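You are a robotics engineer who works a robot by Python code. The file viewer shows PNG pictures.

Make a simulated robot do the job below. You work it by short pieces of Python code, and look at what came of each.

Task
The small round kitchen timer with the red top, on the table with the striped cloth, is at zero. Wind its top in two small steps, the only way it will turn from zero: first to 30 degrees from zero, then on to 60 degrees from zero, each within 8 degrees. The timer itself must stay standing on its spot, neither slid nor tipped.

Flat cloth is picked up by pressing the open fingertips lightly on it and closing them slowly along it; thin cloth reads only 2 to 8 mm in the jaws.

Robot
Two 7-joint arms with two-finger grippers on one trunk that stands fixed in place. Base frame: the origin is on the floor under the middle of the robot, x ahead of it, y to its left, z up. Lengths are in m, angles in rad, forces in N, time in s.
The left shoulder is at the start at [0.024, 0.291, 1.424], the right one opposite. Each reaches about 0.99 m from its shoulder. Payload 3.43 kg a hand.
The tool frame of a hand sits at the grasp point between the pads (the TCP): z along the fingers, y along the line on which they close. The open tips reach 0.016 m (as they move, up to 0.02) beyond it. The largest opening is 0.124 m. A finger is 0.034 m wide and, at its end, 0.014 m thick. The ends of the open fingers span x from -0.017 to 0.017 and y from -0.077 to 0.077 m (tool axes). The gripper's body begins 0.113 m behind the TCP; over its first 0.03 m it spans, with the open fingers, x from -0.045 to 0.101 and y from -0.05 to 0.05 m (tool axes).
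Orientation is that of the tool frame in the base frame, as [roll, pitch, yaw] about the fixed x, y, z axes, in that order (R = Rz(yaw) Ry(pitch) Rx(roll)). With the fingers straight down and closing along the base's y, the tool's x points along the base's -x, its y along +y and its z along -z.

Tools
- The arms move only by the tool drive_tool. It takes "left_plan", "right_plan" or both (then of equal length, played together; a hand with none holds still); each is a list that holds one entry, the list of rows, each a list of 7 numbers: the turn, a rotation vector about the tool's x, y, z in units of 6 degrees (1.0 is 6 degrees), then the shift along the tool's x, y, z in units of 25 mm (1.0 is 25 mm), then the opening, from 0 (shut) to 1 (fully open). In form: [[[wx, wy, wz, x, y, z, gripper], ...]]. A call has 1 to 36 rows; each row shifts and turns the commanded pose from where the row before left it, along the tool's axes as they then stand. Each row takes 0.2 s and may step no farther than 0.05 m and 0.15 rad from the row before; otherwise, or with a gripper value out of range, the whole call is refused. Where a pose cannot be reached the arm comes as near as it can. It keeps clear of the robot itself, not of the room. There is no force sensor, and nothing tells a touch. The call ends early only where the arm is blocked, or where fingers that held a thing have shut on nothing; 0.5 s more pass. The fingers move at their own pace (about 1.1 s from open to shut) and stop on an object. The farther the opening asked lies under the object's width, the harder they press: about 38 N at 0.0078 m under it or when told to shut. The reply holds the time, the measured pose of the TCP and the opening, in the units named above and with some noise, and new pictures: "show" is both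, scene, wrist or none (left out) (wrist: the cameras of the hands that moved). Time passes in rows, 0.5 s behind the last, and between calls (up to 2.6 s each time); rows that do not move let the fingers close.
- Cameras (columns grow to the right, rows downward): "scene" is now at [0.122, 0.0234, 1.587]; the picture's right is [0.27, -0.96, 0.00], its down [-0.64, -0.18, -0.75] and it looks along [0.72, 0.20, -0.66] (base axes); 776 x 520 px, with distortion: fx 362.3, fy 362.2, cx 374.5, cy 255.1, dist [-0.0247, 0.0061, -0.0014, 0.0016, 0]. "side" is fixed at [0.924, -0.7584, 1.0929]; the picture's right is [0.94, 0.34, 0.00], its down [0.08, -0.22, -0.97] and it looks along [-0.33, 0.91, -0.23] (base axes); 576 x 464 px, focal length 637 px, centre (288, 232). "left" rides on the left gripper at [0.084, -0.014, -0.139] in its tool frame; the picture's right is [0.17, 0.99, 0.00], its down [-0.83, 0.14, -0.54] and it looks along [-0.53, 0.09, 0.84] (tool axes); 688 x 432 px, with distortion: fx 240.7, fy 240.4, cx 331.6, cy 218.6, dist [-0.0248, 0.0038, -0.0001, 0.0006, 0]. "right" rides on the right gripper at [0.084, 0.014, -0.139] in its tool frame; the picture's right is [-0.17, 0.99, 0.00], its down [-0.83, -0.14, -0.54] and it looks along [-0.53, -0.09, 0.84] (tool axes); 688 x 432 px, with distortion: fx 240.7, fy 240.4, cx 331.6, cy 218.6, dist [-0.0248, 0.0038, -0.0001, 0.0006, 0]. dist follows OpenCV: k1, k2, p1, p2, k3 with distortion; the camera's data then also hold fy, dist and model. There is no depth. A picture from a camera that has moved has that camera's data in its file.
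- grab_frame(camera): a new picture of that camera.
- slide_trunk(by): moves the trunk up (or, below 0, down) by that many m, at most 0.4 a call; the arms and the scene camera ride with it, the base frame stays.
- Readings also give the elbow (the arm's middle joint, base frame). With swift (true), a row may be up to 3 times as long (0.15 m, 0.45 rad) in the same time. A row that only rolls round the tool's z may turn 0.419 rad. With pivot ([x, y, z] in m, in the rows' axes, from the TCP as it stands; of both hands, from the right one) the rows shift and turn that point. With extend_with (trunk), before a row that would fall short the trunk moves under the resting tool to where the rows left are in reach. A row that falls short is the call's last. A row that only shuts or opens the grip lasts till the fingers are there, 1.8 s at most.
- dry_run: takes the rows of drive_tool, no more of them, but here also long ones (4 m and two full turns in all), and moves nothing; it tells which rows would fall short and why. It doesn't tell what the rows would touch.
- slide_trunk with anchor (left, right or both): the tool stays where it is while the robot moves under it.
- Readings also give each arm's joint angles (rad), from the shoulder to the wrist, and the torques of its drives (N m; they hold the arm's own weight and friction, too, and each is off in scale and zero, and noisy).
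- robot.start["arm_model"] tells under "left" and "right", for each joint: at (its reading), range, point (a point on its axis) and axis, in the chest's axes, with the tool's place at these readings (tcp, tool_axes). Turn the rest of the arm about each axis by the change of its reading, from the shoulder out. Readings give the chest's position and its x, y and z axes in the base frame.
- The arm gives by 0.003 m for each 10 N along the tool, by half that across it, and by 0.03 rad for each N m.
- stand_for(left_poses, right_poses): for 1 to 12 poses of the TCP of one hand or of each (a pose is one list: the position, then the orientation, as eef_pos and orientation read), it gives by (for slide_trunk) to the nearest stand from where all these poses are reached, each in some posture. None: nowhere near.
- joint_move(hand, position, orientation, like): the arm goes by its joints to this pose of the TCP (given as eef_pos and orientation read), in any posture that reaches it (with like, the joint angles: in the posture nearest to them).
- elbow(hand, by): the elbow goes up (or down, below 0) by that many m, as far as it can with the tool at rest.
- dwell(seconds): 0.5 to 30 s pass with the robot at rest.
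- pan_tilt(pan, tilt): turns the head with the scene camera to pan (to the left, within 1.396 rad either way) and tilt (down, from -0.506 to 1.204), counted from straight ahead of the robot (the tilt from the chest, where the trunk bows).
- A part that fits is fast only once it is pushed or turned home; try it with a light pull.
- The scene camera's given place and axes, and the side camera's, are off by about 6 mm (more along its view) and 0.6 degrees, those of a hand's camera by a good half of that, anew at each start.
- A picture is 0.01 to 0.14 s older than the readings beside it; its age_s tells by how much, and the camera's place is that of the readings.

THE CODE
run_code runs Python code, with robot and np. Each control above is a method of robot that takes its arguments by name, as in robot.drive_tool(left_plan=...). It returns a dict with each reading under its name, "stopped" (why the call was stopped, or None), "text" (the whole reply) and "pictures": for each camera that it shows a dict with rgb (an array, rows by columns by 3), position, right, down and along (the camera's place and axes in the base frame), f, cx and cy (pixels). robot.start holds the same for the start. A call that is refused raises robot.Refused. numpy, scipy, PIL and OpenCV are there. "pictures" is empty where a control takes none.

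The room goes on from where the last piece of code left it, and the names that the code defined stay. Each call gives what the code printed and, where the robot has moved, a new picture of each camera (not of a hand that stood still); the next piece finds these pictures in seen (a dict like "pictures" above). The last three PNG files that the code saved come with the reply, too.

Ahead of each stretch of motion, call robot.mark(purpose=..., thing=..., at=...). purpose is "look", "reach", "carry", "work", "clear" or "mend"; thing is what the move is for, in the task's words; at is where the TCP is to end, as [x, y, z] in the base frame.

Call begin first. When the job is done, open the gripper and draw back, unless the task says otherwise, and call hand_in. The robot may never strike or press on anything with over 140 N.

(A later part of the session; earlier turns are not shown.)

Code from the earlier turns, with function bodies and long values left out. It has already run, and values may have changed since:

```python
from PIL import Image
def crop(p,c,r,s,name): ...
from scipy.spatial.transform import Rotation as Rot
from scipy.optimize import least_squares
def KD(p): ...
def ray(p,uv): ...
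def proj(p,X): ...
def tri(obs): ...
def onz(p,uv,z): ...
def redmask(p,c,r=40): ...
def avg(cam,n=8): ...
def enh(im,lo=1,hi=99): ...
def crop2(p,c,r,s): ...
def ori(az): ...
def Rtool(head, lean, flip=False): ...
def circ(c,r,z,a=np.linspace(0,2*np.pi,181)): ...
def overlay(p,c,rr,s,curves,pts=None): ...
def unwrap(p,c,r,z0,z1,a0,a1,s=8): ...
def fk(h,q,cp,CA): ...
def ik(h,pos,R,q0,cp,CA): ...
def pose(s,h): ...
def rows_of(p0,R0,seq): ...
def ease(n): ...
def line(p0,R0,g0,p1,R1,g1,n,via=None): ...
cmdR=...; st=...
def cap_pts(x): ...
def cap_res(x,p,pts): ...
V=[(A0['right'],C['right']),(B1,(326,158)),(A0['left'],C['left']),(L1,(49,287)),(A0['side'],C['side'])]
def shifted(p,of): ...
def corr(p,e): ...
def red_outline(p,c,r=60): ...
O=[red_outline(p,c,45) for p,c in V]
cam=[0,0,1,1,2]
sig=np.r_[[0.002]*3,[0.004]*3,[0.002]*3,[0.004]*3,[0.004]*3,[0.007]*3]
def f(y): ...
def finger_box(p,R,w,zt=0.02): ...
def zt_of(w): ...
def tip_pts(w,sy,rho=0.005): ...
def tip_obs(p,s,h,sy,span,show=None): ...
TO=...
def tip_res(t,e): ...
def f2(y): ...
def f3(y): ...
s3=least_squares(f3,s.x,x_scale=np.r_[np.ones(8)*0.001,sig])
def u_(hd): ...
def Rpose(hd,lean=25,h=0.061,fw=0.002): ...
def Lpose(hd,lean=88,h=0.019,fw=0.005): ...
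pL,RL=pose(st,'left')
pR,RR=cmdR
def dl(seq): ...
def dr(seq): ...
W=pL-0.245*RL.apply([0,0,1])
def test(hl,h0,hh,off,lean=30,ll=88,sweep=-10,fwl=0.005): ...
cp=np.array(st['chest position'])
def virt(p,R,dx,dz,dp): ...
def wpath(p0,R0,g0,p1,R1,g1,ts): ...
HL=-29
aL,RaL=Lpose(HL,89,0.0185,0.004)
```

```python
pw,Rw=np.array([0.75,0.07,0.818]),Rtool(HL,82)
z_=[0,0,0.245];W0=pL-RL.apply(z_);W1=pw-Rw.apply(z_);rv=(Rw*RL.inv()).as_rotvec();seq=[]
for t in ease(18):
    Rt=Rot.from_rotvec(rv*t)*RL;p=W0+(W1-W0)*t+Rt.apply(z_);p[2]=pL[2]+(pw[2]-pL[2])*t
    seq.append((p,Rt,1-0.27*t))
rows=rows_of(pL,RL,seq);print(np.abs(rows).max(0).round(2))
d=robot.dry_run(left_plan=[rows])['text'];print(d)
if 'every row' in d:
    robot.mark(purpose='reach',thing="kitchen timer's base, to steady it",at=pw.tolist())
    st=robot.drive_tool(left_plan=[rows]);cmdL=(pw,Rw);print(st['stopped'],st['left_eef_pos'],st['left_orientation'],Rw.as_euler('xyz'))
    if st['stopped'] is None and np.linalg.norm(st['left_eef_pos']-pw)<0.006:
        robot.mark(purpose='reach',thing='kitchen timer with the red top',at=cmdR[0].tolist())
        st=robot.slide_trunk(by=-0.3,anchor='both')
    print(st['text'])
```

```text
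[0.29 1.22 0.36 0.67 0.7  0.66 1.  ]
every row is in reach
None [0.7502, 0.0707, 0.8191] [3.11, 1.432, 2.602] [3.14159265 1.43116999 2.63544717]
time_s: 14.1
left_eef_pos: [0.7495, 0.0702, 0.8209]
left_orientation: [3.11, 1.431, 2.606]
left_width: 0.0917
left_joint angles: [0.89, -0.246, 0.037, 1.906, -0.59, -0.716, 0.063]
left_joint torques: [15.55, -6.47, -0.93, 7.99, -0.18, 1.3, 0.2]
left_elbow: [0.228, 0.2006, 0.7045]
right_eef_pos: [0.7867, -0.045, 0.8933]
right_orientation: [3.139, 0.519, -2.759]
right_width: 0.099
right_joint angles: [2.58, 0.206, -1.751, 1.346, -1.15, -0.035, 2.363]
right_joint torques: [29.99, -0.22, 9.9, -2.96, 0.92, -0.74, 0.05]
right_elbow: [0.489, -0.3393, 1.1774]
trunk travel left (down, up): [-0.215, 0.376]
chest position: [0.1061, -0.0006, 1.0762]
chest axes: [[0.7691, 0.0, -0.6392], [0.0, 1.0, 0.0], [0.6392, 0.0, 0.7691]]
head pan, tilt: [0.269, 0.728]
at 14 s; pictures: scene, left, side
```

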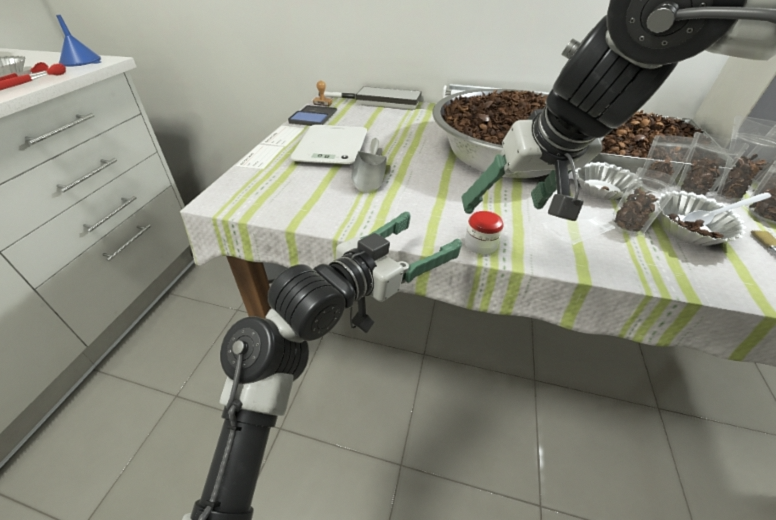

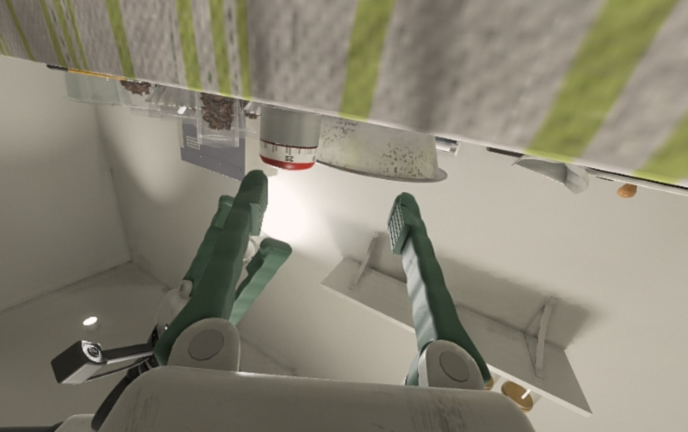

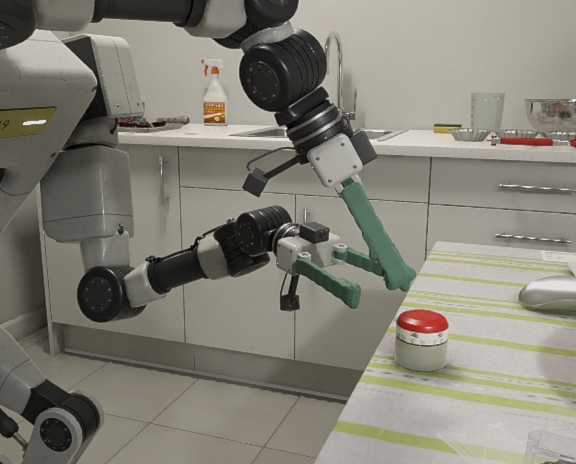

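```python
L2=avg('left',8);S2=avg('side',12);B2=avg('right',8);N2=avg('scene',6)
Image.fromarray(np.hstack([crop2(L2,(288,138),45,9)[::-1,::-1],crop2(B2,(326,140),45,9)[::-1,::-1]])).save('a.png')
V+= [(L2,(286,165)),(B2,(326,158))];O+=[red_outline(L2,(286,165),40),red_outline(B2,(326,158),45)];cam+=[1,0]
# seen from below, only the cap's outer (far from band) outline is convex
o=O[5];up=proj(L2,[0.83,-0.028,0.82])[0]-proj(L2,[0.83,-0.028,0.81])[0];up/=np.linalg.norm(up);O[5]=o[((o-o.mean(0))@up)>1.5]
TO+=[(tip_obs(S2,st,'left',-1,70),2)]
s3=least_squares(f3,s3.x,x_scale=np.r_[np.ones(8)*0.001,sig])
cap=s3.x[:8];E=s3.x[8:].reshape(3,6);print(cap.round(4));print(E.round(4));print(tip_res(TO[-1][0],E[2]).round(1),tip_res(TO[4][0],E[2]).round(1))
cv=[(circ(cap[:2],cap[3],cap[2]+dz),(0,0,255)) for dz in (0,-0.0157,-0.0477)]
Image.fromarray(np.hstack([overlay(corr(B2,E[0]),(326,142),50,6,cv),overlay(corr(L2,E[1]),(288,138),50,6,cv),overlay(corr(S2,E[2]),(385,320),75,4,cv+finger_box(*pose(st,'left'),0.0917,0.019)+finger_box(*pose(st,'right'),0.099,0.0187))])).save('b.png')
Image.fromarray(np.hstack([crop2(N2,(486,232),30,12),crop2(S2,(422,340),30,12)])).save('c.png')
```

```text
[ 0.8301 -0.0282  0.808   0.0307  0.0117  0.0264  0.0087  0.0198]
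[[ 0.0024  0.0008  0.0035 -0.003   0.0002  0.0007]
 [ 0.0007 -0.0005 -0.0021 -0.0023 -0.0008 -0.0017]
 [-0.0014  0.0001 -0.0064 -0.0013  0.0027 -0.0047]]
[ 1.9  1.5  0.4  0.1 -1.  -1.9 -1.7] [ 0.8  0.8  0.9 -0.2 -0.2 -1.  -1.8]
at 14 s; pictures: a.png, b.png, c.png
```

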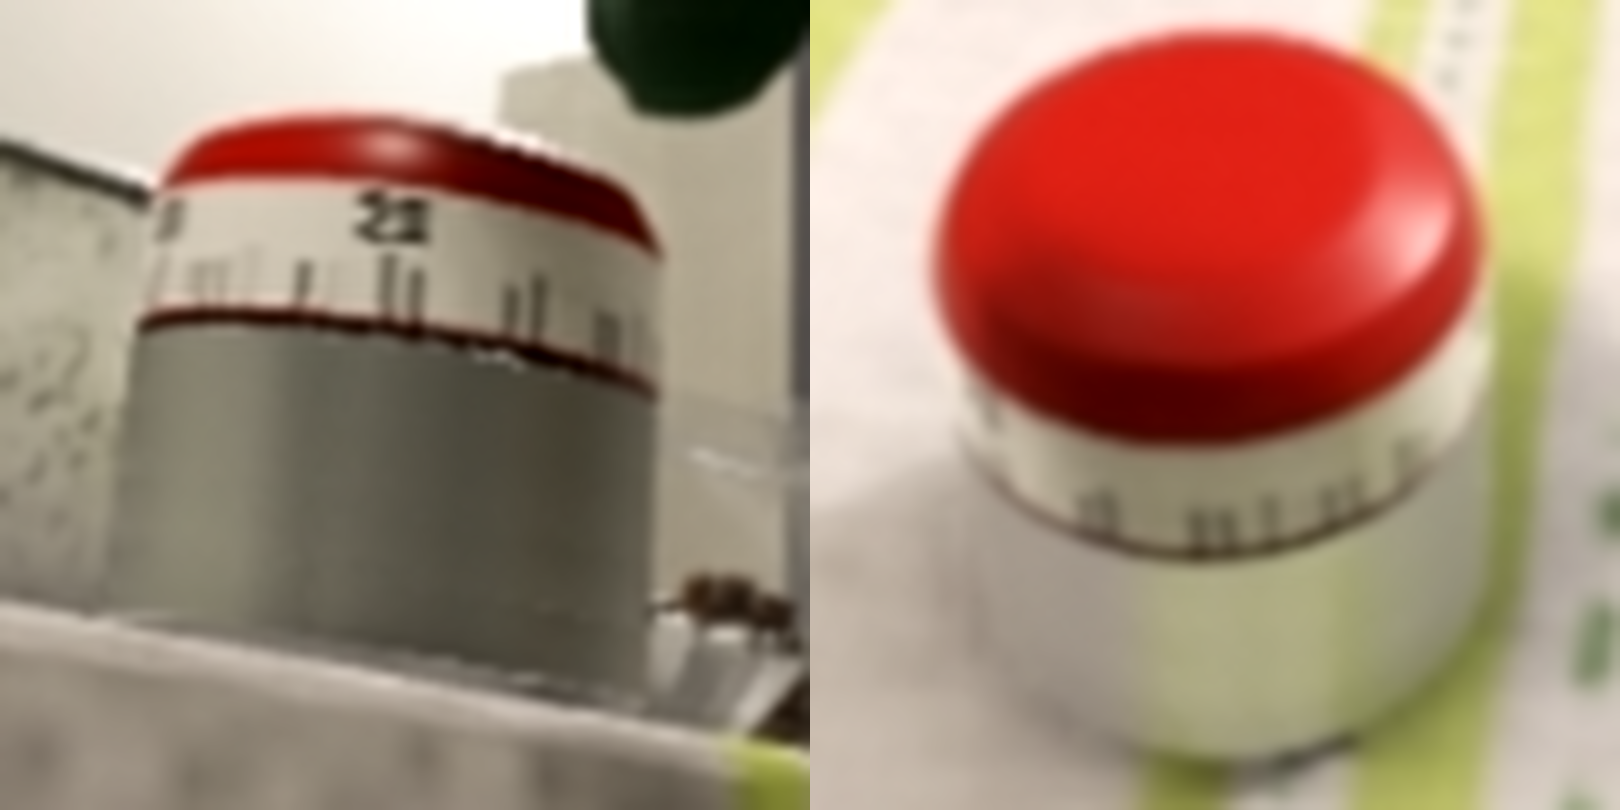

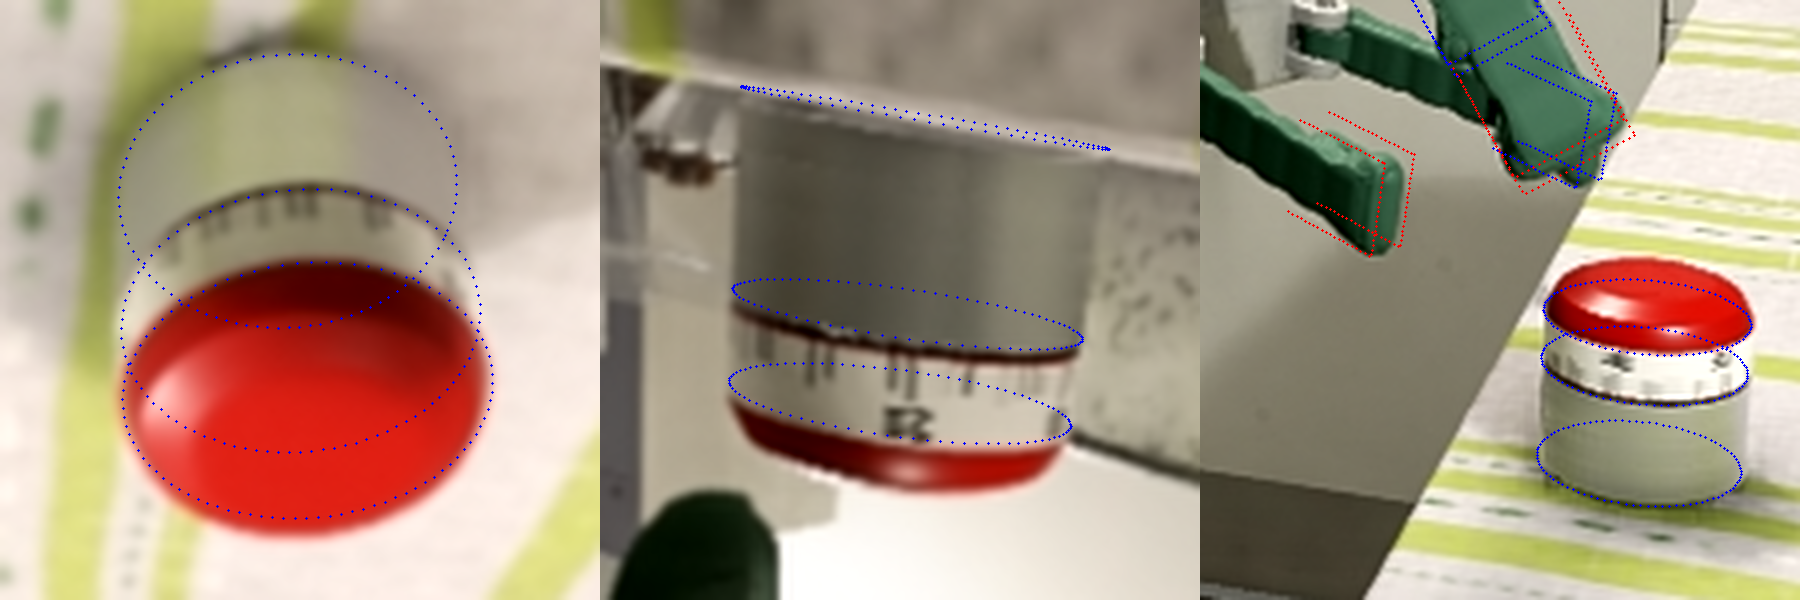

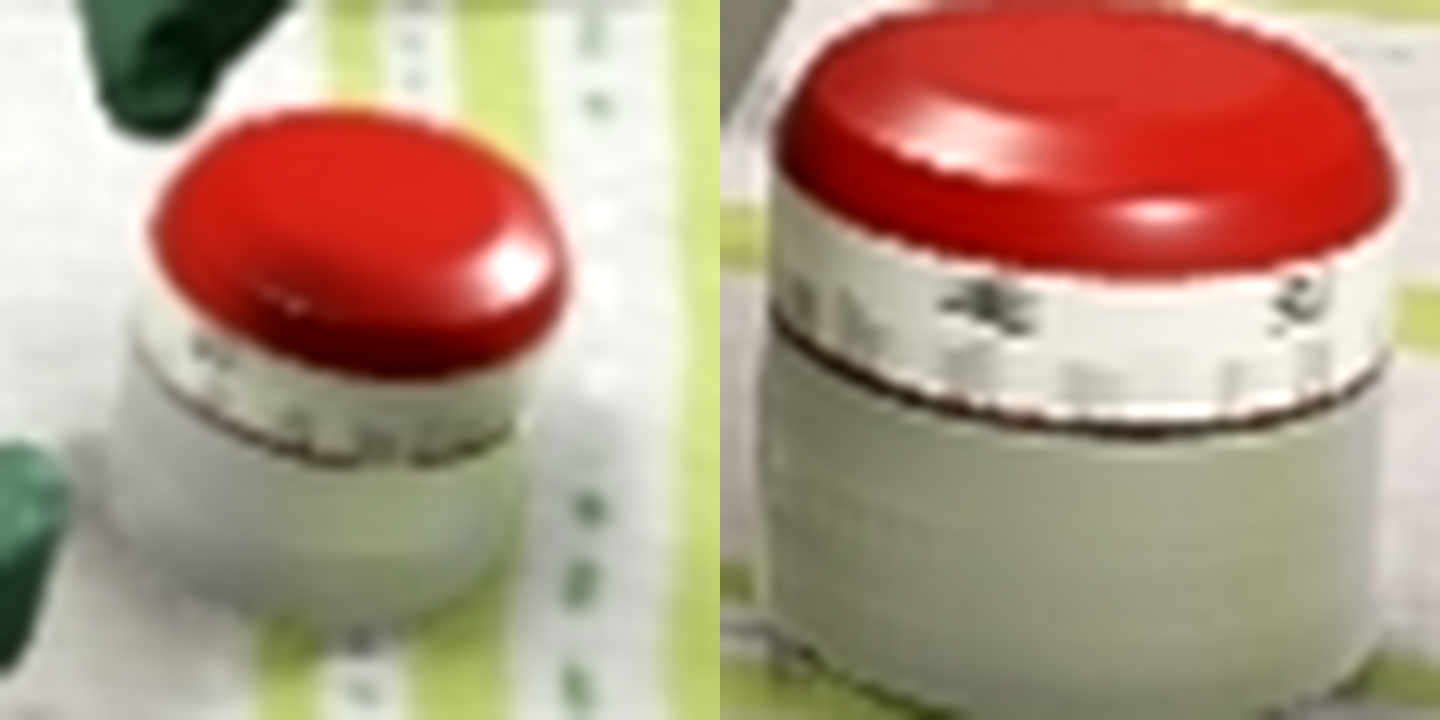

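```python
cT=np.array([0.831,-0.0282]);zT=0.7617
pL,RL=pose(st,'left');pR,RR=pose(st,'right')
for lean in [12,16,20,25]:
  for h0 in [66,76]:
    q=np.array(st['right_joint angles']);o=[]
    for hd in [40,h0,h0-30,h0-60]:
        b,Rb=Rpose(hd,lean,0.06);q,e=ik('right',b,Rb.as_matrix(),q,st['chest position'],st['chest axes']);o.append((q.round(2).tolist(),round(float(e),4)))
    print(lean,h0,o[1],o[3],dr([(*Rpose(h0-10*k,lean,0.06),0.5) for k in range(7)])[:150])
# finger clearance: cores of rounded shapes
from scipy.spatial import cKDTree
def core(w,rho=0.004):
    o=[]
    for z in np.arange(-0.06,0.0161,0.001):
        hw=np.interp(z,[-0.06,0.003,0.012,0.016],[0.0125,0.0125,0.017,0.017])-rho
        y0=w/2+rho+(0.005 if z<-0.015 else 0)
        for x in np.linspace(-hw,hw,15):
            for y in np.linspace(y0,w/2+np.interp(z,[-0.06,0.016],[0.022,0.014])-rho,5): o+=[(x,y,z),(x,-y,z)]
    return np.array(o)
K_=core(0.06)
for fwl in [0,0.004]:
  a,Ra=Lpose(HL,89,0.0188,fwl);tr=cKDTree(a+Ra.apply(K_))
  for lean in [12,16,20,25]:
    b,Rb=Rpose(0,lean,0.06,0);low=(b+Rb.apply(K_))[:,2].min()-0.004-zT;h=0.06+0.036-low
    print(fwl,lean,round(h,4),[(hd,round(1000*(tr.query(Rpose(hd,lean,h,0)[0]+Rtool(hd,lean).apply(K_))[0].min()-0.008),1)) for hd in (76,66,26,16,11,6)])
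```

```text
12 66 ([2.48, -0.27, -2.57, 0.43, -0.79, 1.07, 1.58], 0.0043) ([2.49, -0.36, -2.57, 0.42, -0.98, 0.89, 2.54], 0.0022) right hand would fall short: row 1, 2, 3, 4, 5, 6, 7 (row 1: the arm would meet the robot's body; short by 0.028 m and 0.262 rad; no clear posture rea
12 76 ([2.48, -0.26, -2.57, 0.43, -0.78, 1.09, 1.42], 0.0077) ([2.48, -0.35, -2.57, 0.4, -0.96, 0.92, 2.36], 0.0002) right hand would fall short: row 1, 2, 3, 4, 5, 6, 7 (row 1: the arm would meet the robot's body; short by 0.029 m and 0.332 rad; no clear posture rea
16 66 ([2.53, -0.19, -2.51, 0.58, -0.67, 0.98, 1.68], 0.0) ([2.51, -0.28, -2.31, 0.53, -1.09, 0.61, 2.45], 0.0) right hand would fall short: row 1, 2, 3, 4, 5, 6, 7 (row 1: the arm would meet the robot's body; short by 0.019 m and 0.175 rad; the last pose is in 
16 76 ([2.47, -0.24, -2.57, 0.43, -0.68, 1.12, 1.48], 0.0004) ([2.49, -0.24, -2.2, 0.53, -1.12, 0.55, 2.22], 0.0) right hand would fall short: row 1, 2, 3, 4, 5, 6, 7 (row 1: the arm would meet the robot's body; short by 0.022 m and 0.244 rad; the last pose is in 
20 66 ([2.52, -0.11, -2.31, 0.64, -0.8, 0.83, 1.54], 0.0) ([2.51, -0.17, -2.08, 0.7, -1.13, 0.32, 2.45], 0.0) right hand would fall short: row 1, 2, 3 (row 1: the arm would meet the robot's body; short by 0.009 m and 0.087 rad; another posture of the arm reach
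20 76 ([2.51, -0.15, -2.45, 0.58, -0.65, 1.0, 1.49], 0.0) ([2.55, -0.13, -2.15, 0.8, -1.01, 0.39, 2.37], 0.0) right hand would fall short: row 1, 2, 3, 4 (row 1: the arm would meet the robot's body; short by 0.014 m and 0.157 rad; another posture of the arm re
25 66 ([2.5, -0.0, -2.13, 0.76, -0.82, 0.67, 1.49], 0.0) ([2.5, -0.08, -1.95, 0.89, -1.12, 0.09, 2.5], 0.0) every row is in reach
25 76 ([2.5, -0.05, -2.29, 0.67, -0.69, 0.88, 1.42], 0.0) ([2.54, -0.03, -2.04, 0.97, -1.0, 0.19, 2.4], 0.0) every row is in reach
0 12 0.0584 [(76, np.float64(13.0)), (66, np.float64(18.1)), (26, np.float64(4.5)), (16, np.float64(1.1)), (11, np.float64(0.5)), (6, np.float64(0.4))]
0 16 0.059 [(76, np.float64(13.8)), (66, np.float64(18.6)), (26, np.float64(5.5)), (16, np.float64(1.6)), (11, np.float64(0.6)), (6, np.float64(0.4))]
0 20 0.0595 [(76, np.float64(14.6)), (66, np.float64(19.2)), (26, np.float64(6.6)), (16, np.float64(2.3)), (11, np.float64(0.9)), (6, np.float64(0.5))]
0 25 0.06 [(76, np.float64(15.9)), (66, np.float64(20.2)), (26, np.float64(8.0)), (16, np.float64(3.4)), (11, np.float64(1.6)), (6, np.float64(0.6))]
0.004 12 0.0584 [(76, np.float64(10.9)), (66, np.float64(15.9)), (26, np.float64(2.9)), (16, np.float64(0.5)), (11, np.float64(0.4)), (6, np.float64(0.5))]
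0.004 16 0.059 [(76, np.float64(11.8)), (66, np.float64(16.4)), (26, np.float64(3.8)), (16, np.float64(0.6)), (11, np.float64(0.4)), (6, np.float64(0.4))]
0.004 20 0.0595 [(76, np.float64(12.8)), (66, np.float64(17.1)), (26, np.float64(4.8)), (16, np.float64(1.0)), (11, np.float64(0.5)), (6, np.float64(0.4))]
0.004 25 0.06 [(76, np.float64(14.2)), (66, np.float64(18.1)), (26, np.float64(6.1)), (16, np.float64(1.7)), (11, np.float64(0.6)), (6, np.float64(0.5))]
at 14 s; pictures: scene, side
```

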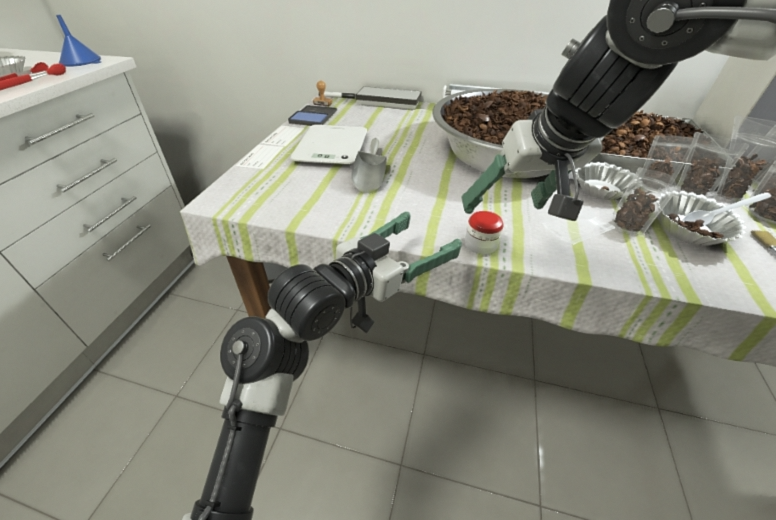

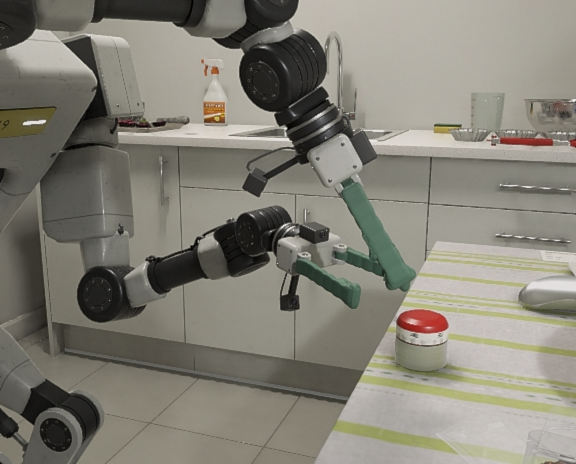

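```python
LEAN=28;H0=80;HH=0.0605
aL,RaL=Lpose(HL,89,0.0188,0.001);tr=cKDTree(aL+RaL.apply(K_))
for w in (0.06,0.07,0.082):
    print(w,[(hd,float(round(1000*(tr.query(Rpose(hd,LEAN,HH)[0]+Rtool(hd,LEAN).apply(core(w)))[0].min()-0.008),1))) for hd in (80,50,20,17)])
b,Rb=Rpose(H0,LEAN,HH);pre=b-0.035*Rb.apply([0,0,1])
ctrl=np.r_[cT,zT+0.024]-0.09*u_(HL)
a1=aL+[0,0,0.004]
sl=line(pL,RL,0.73,a1,RaL,0.73,14,via=ctrl)
sr=line(pR,RR,0.8,pre,Rb,0.68,14,via=pre+[-0.005,-0.005,0.04])
trc=[cKDTree(p+R.apply(core(g*0.124))).query(p2+R2.apply(core(g2*0.124)))[0].min()-0.008 for (p,R,g),(p2,R2,g2) in zip(sl,sr)]
print(np.round(trc,3))
print('left-timer',np.round([np.linalg.norm((p+R.apply(core(g*0.124)))[:,:2]-cT,axis=1).min()-0.004-0.031 for p,R,g in sl],3))
print('right low',np.round([(p+R.apply(core(g*0.124)))[:,2].min()-0.004-zT for p,R,g in sr],3))
ext=[(*Rpose(H0-10*k,LEAN,HH),0.5) for k in range(7)]
d=robot.dry_run(left_plan=[rows_of(pL,RL,sl+[sl[-1]]*7)],right_plan=[rows_of(pR,RR,sr+ext)])['text'];print(d)
if 'every row' in d and min(trc)>0.015:
    robot.mark(purpose='reach',thing="kitchen timer: its base with the left hand, its top with the right",at=a1.tolist())
    st=robot.drive_tool(left_plan=[rows_of(pL,RL,sl)],right_plan=[rows_of(pR,RR,sr)]);print(st['text'])
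    cmdL=(a1,RaL);cmdR=(pre,Rb)
    for h,c in (('left',cmdL),('right',cmdR)):
        p,R=pose(st,h);print(h,(p-c[0]).round(4),(R*c[1].inv()).as_rotvec().round(4))
```

```text
0.06 [(80, 14.1), (50, 18.7), (20, 7.2), (17, 5.7)]
0.07 [(80, 16.1), (50, 18.2), (20, 7.6), (17, 6.0)]
0.082 [(80, 15.8), (50, 17.5), (20, 6.1), (17, 5.3)]
[0.04  0.042 0.045 0.048 0.05  0.052 0.052 0.051 0.05  0.047 0.043 0.04  0.037 0.036]
left-timer [0.066 0.064 0.06  0.055 0.049 0.042 0.034 0.026 0.019 0.015 0.014 0.014 0.014 0.014]
right low [0.107 0.107 0.107 0.106 0.104 0.101 0.097 0.092 0.086 0.081 0.075 0.071 0.068 0.067]
every row is in reach
time_s: 17.2
left_eef_pos: [0.8324, -0.0307, 0.7827]
left_orientation: [-2.896, 1.556, 2.876]
left_width: 0.0917
left_joint angles: [1.065, -0.208, -0.241, 1.419, -0.216, -0.29, -0.04]
left_joint torques: [20.89, -9.43, 0.8, 10.47, -0.47, 1.12, 0.1]
left_elbow: [0.2877, 0.2023, 0.7276]
right_eef_pos: [0.8271, -0.0418, 0.8525]
right_orientation: [-3.141, 0.49, -1.744]
right_width: 0.0857
right_joint angles: [2.506, -0.003, -2.138, 0.627, -0.887, 0.887, 1.155]
right_joint torques: [34.06, 0.65, 5.94, -5.11, 0.75, 0.08, 0.12]
right_elbow: [0.4989, -0.262, 1.1384]
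left joints allow a turn about the tool's z of: [4.712, -0.349]
right joints allow a turn about the tool's z of: [0.524, -4.712]
trunk travel left (down, up): [-0.215, 0.376]
chest position: [0.1064, -0.0007, 1.076]
chest axes: [[0.7688, 0.0001, -0.6395], [0.0, 1.0, 0.0001], [0.6395, -0.0001, 0.7688]]
head pan, tilt: [0.269, 0.728]
left [ 0.0005 -0.002  -0.0018] [-0.0047 -0.001  -0.005 ]
right [-0.0014  0.0006 -0.0006] [ 0.0012 -0.0007  0.0011]
at 17 s; pictures: scene, right, left, side
```

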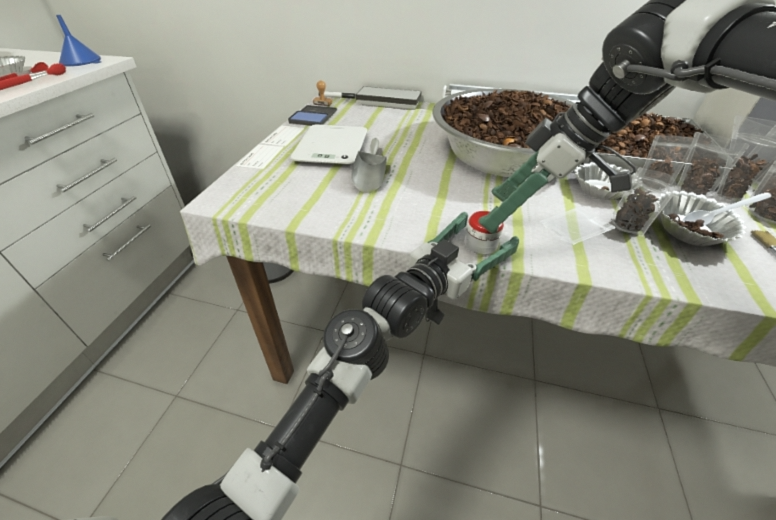

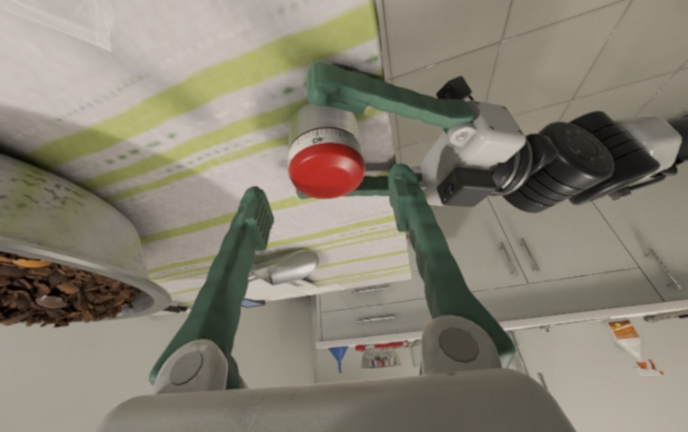

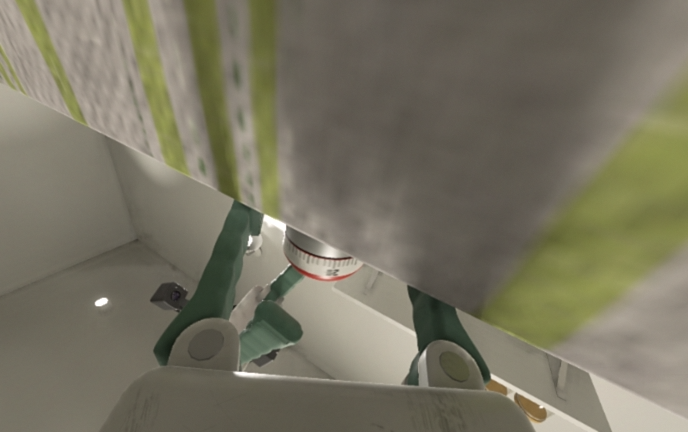

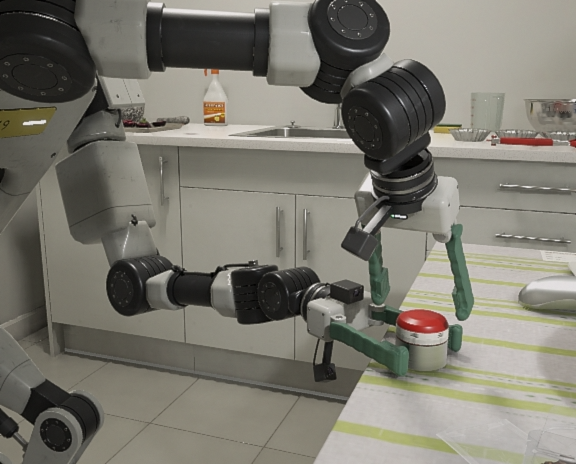

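```python
L3=avg('left',8);S3=avg('side',10);B3=avg('right',8)
def fit_cap(p,c,e,zb=None):
    o=red_outline(p,c,55)
    if zb is None:
        s_=least_squares(lambda x:cap_res(np.r_[x,cap[3:]],corr(p,e),o),cap[:3],x_scale=0.001)
    else: s_=least_squares(lambda x:cap_res(np.r_[x,zb,cap[3:]],corr(p,e),o),cap[:2],x_scale=0.001)
    return s_.x.round(4),s_.fun.std().round(2)
print(fit_cap(B3,(326,170),E[0]),fit_cap(B3,(326,170),E[0],0.809),fit_cap(B2,(326,158),E[0],0.809))
cv=[(circ(cT,0.0307,zT+dz),(0,0,255)) for dz in (0,0.032,0.0477)]
fb=finger_box(*pose(st,'left'),0.0917,0.019);fr=finger_box(*pose(st,'right'),0.0857,0.0195)
Image.fromarray(overlay(corr(B3,E[0]),(335,145),105,5,cv+fb+fr)).save('a.png')
Image.fromarray(overlay(corr(L3,E[1]),(330,260),115,4,cv+fb)).save('b.png')
Image.fromarray(np.hstack([overlay(corr(S3,E[2]),(420,330),60,7,cv+fb+fr),crop2(S3,(420,330),60,7)])).save('c.png')
```

```text
(array([ 0.8302, -0.0272,  0.8059]), np.float64(0.52)) (array([ 0.8293, -0.0302]), np.float64(0.54)) (array([ 0.8288, -0.0292]), np.float64(0.29))
at 17 s; pictures: a.png, b.png, c.png
```

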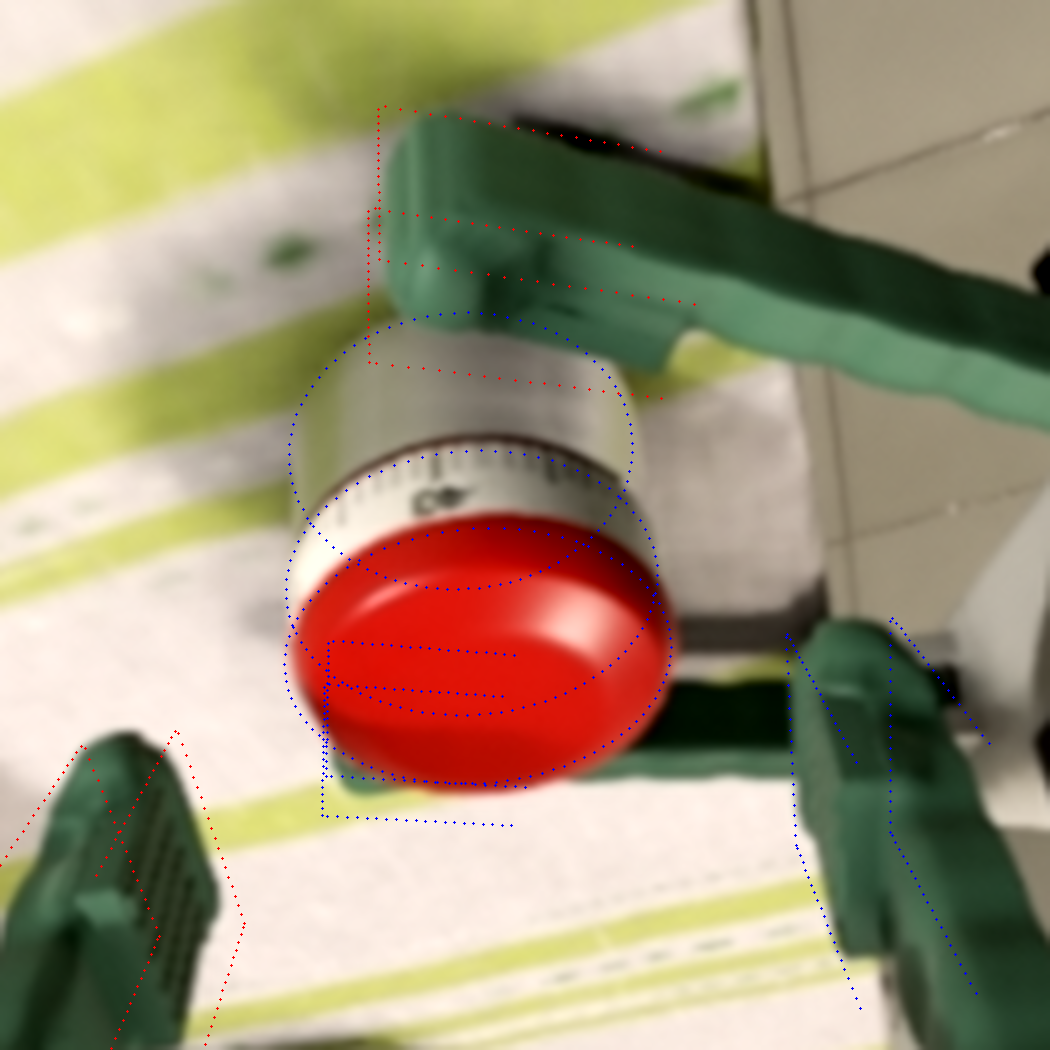

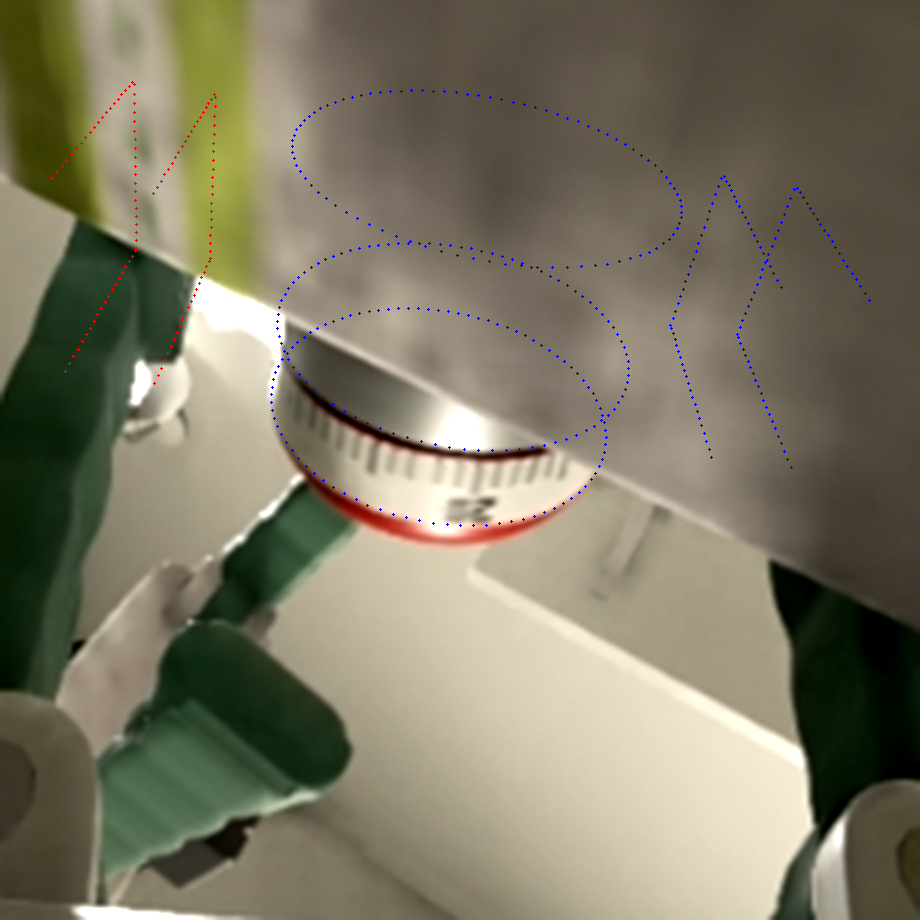

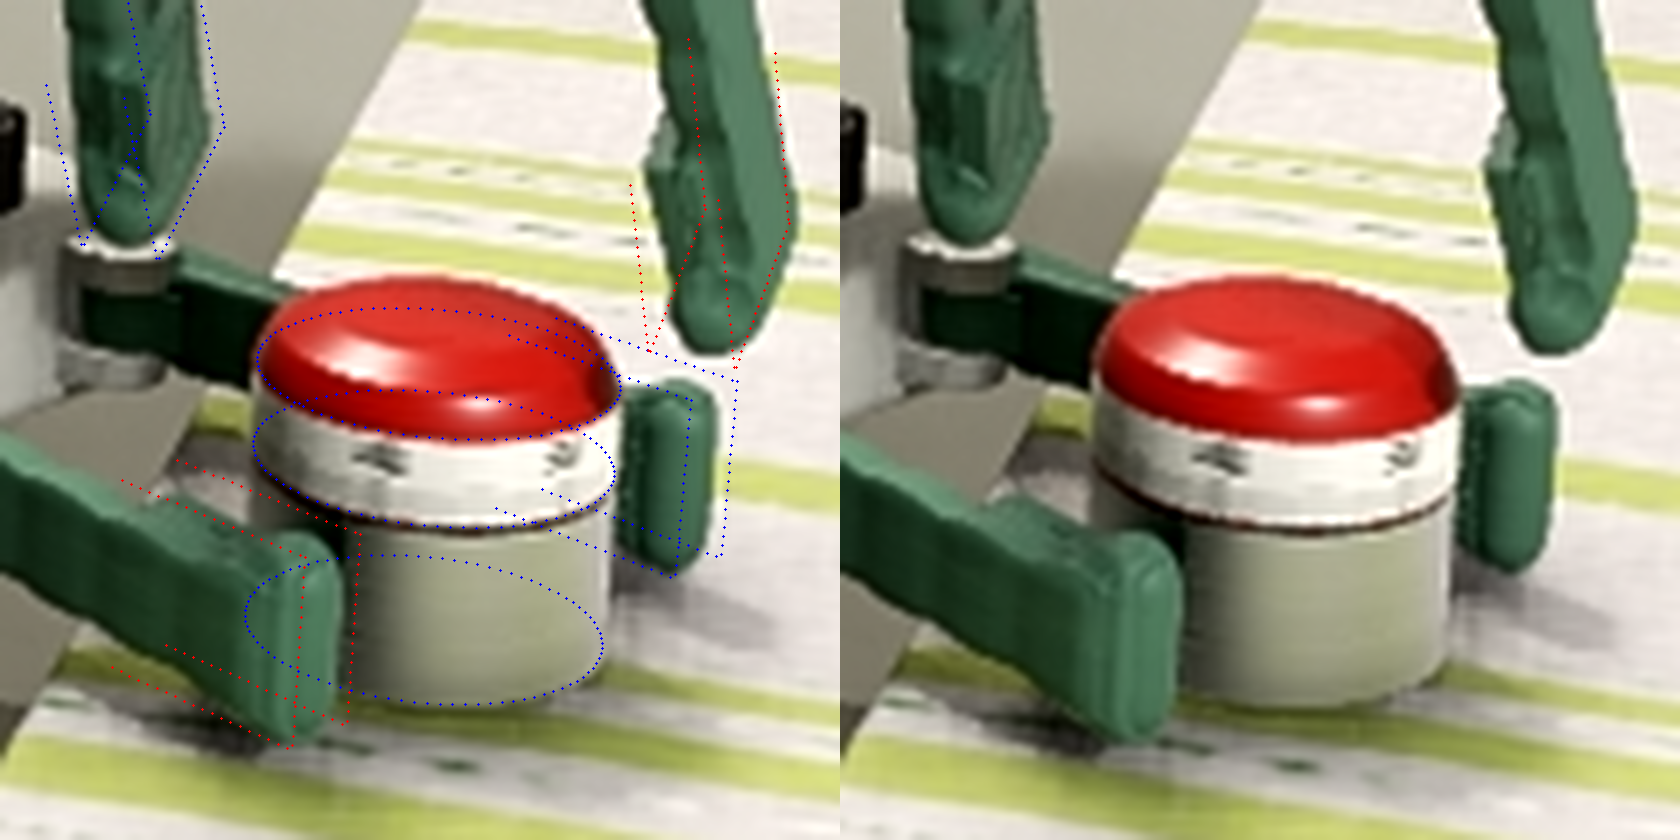

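```python
pL,RL=pose(st,'left');pR,RR=pose(st,'right')
a2=pL+0.0018*np.array([0.485,0.875,0])+[0,0,-0.0022]
cR=np.array([0.8299,-0.0284,0.7605])
def Rp(hd): return cR+[0,0,HH]+0.002*u_(hd),Rtool(hd,LEAN)
b,Rb=Rp(H0)
gl=[0.68,0.62,0.57,0.54,0.51,0.48,0.43,0.43]
sl=[(pL+(a2-pL)*min(1,(i+1)/2),RL,g) for i,g in enumerate(gl)]
sr=line(pR,RR,0.68,b,Rb,0.60,8)
robot.mark(purpose='reach',thing="kitchen timer: its base with the left hand, its top with the right",at=b.tolist())
st=robot.drive_tool(left_plan=[rows_of(pL,RL,sl)],right_plan=[rows_of(pR,RR,sr)]);print(st['text'])
cmdL=(a2,RL);cmdR=(b,Rb)
for h,c in (('left',cmdL),('right',cmdR)):
    p,R=pose(st,h);print(h,(p-c[0]).round(4),(R*c[1].inv()).as_rotvec().round(4))
L4=avg('left',6);S4=avg('side',8);B4=avg('right',6)
fr=finger_box(*pose(st,'right'),st['right_width'],0.02)
cv=[(circ(cR,0.0307,cR[2]+dz),(0,0,255)) for dz in (0,0.032,0.0477)]
Image.fromarray(np.hstack([overlay(corr(B4,E[0]),(330,180),100,4,cv+fr),crop2(L4,(330,260),100,4)])).save('a.png')
Image.fromarray(np.hstack([crop2(S4,(420,330),60,7),crop2(avg('scene',4),(486,235),42,10)])).save('c.png')
```

```text
time_s: 19.3
left_eef_pos: [0.8335, -0.0277, 0.7806]
left_orientation: [-2.957, 1.557, 2.816]
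left_width: 0.0586
left_joint angles: [1.066, -0.204, -0.239, 1.412, -0.218, -0.284, -0.038]
left_joint torques: [21.27, -8.65, 0.46, 10.62, -0.62, 1.17, 0.16]
left_elbow: [0.2904, 0.206, 0.7226]
right_eef_pos: [0.8308, -0.0266, 0.8218]
right_orientation: [-3.14, 0.482, -1.743]
right_width: 0.0746
right_joint angles: [2.459, -0.047, -2.192, 0.592, -0.799, 0.888, 1.216]
right_joint torques: [34.39, 0.13, 5.19, -5.92, 0.9, 0.1, 0.03]
right_elbow: [0.501, -0.2477, 1.1201]
left joints allow a turn about the tool's z of: [4.712, -0.349]
right joints allow a turn about the tool's z of: [0.0, -4.712]
trunk travel left (down, up): [-0.215, 0.376]
chest position: [0.1063, -0.0006, 1.0761]
chest axes: [[0.7689, 0.0, -0.6394], [0.0, 1.0, 0.0], [0.6394, 0.0, 0.7689]]
head pan, tilt: [0.269, 0.728]
left [0.0002 0.0014 0.0001] [ 0.0005 -0.0012  0.001 ]
right [ 0.0006 -0.0002  0.0008] [-0.0068 -0.0002  0.0016]
at 19 s; pictures: scene, right, left, side, a.png, c.png
```

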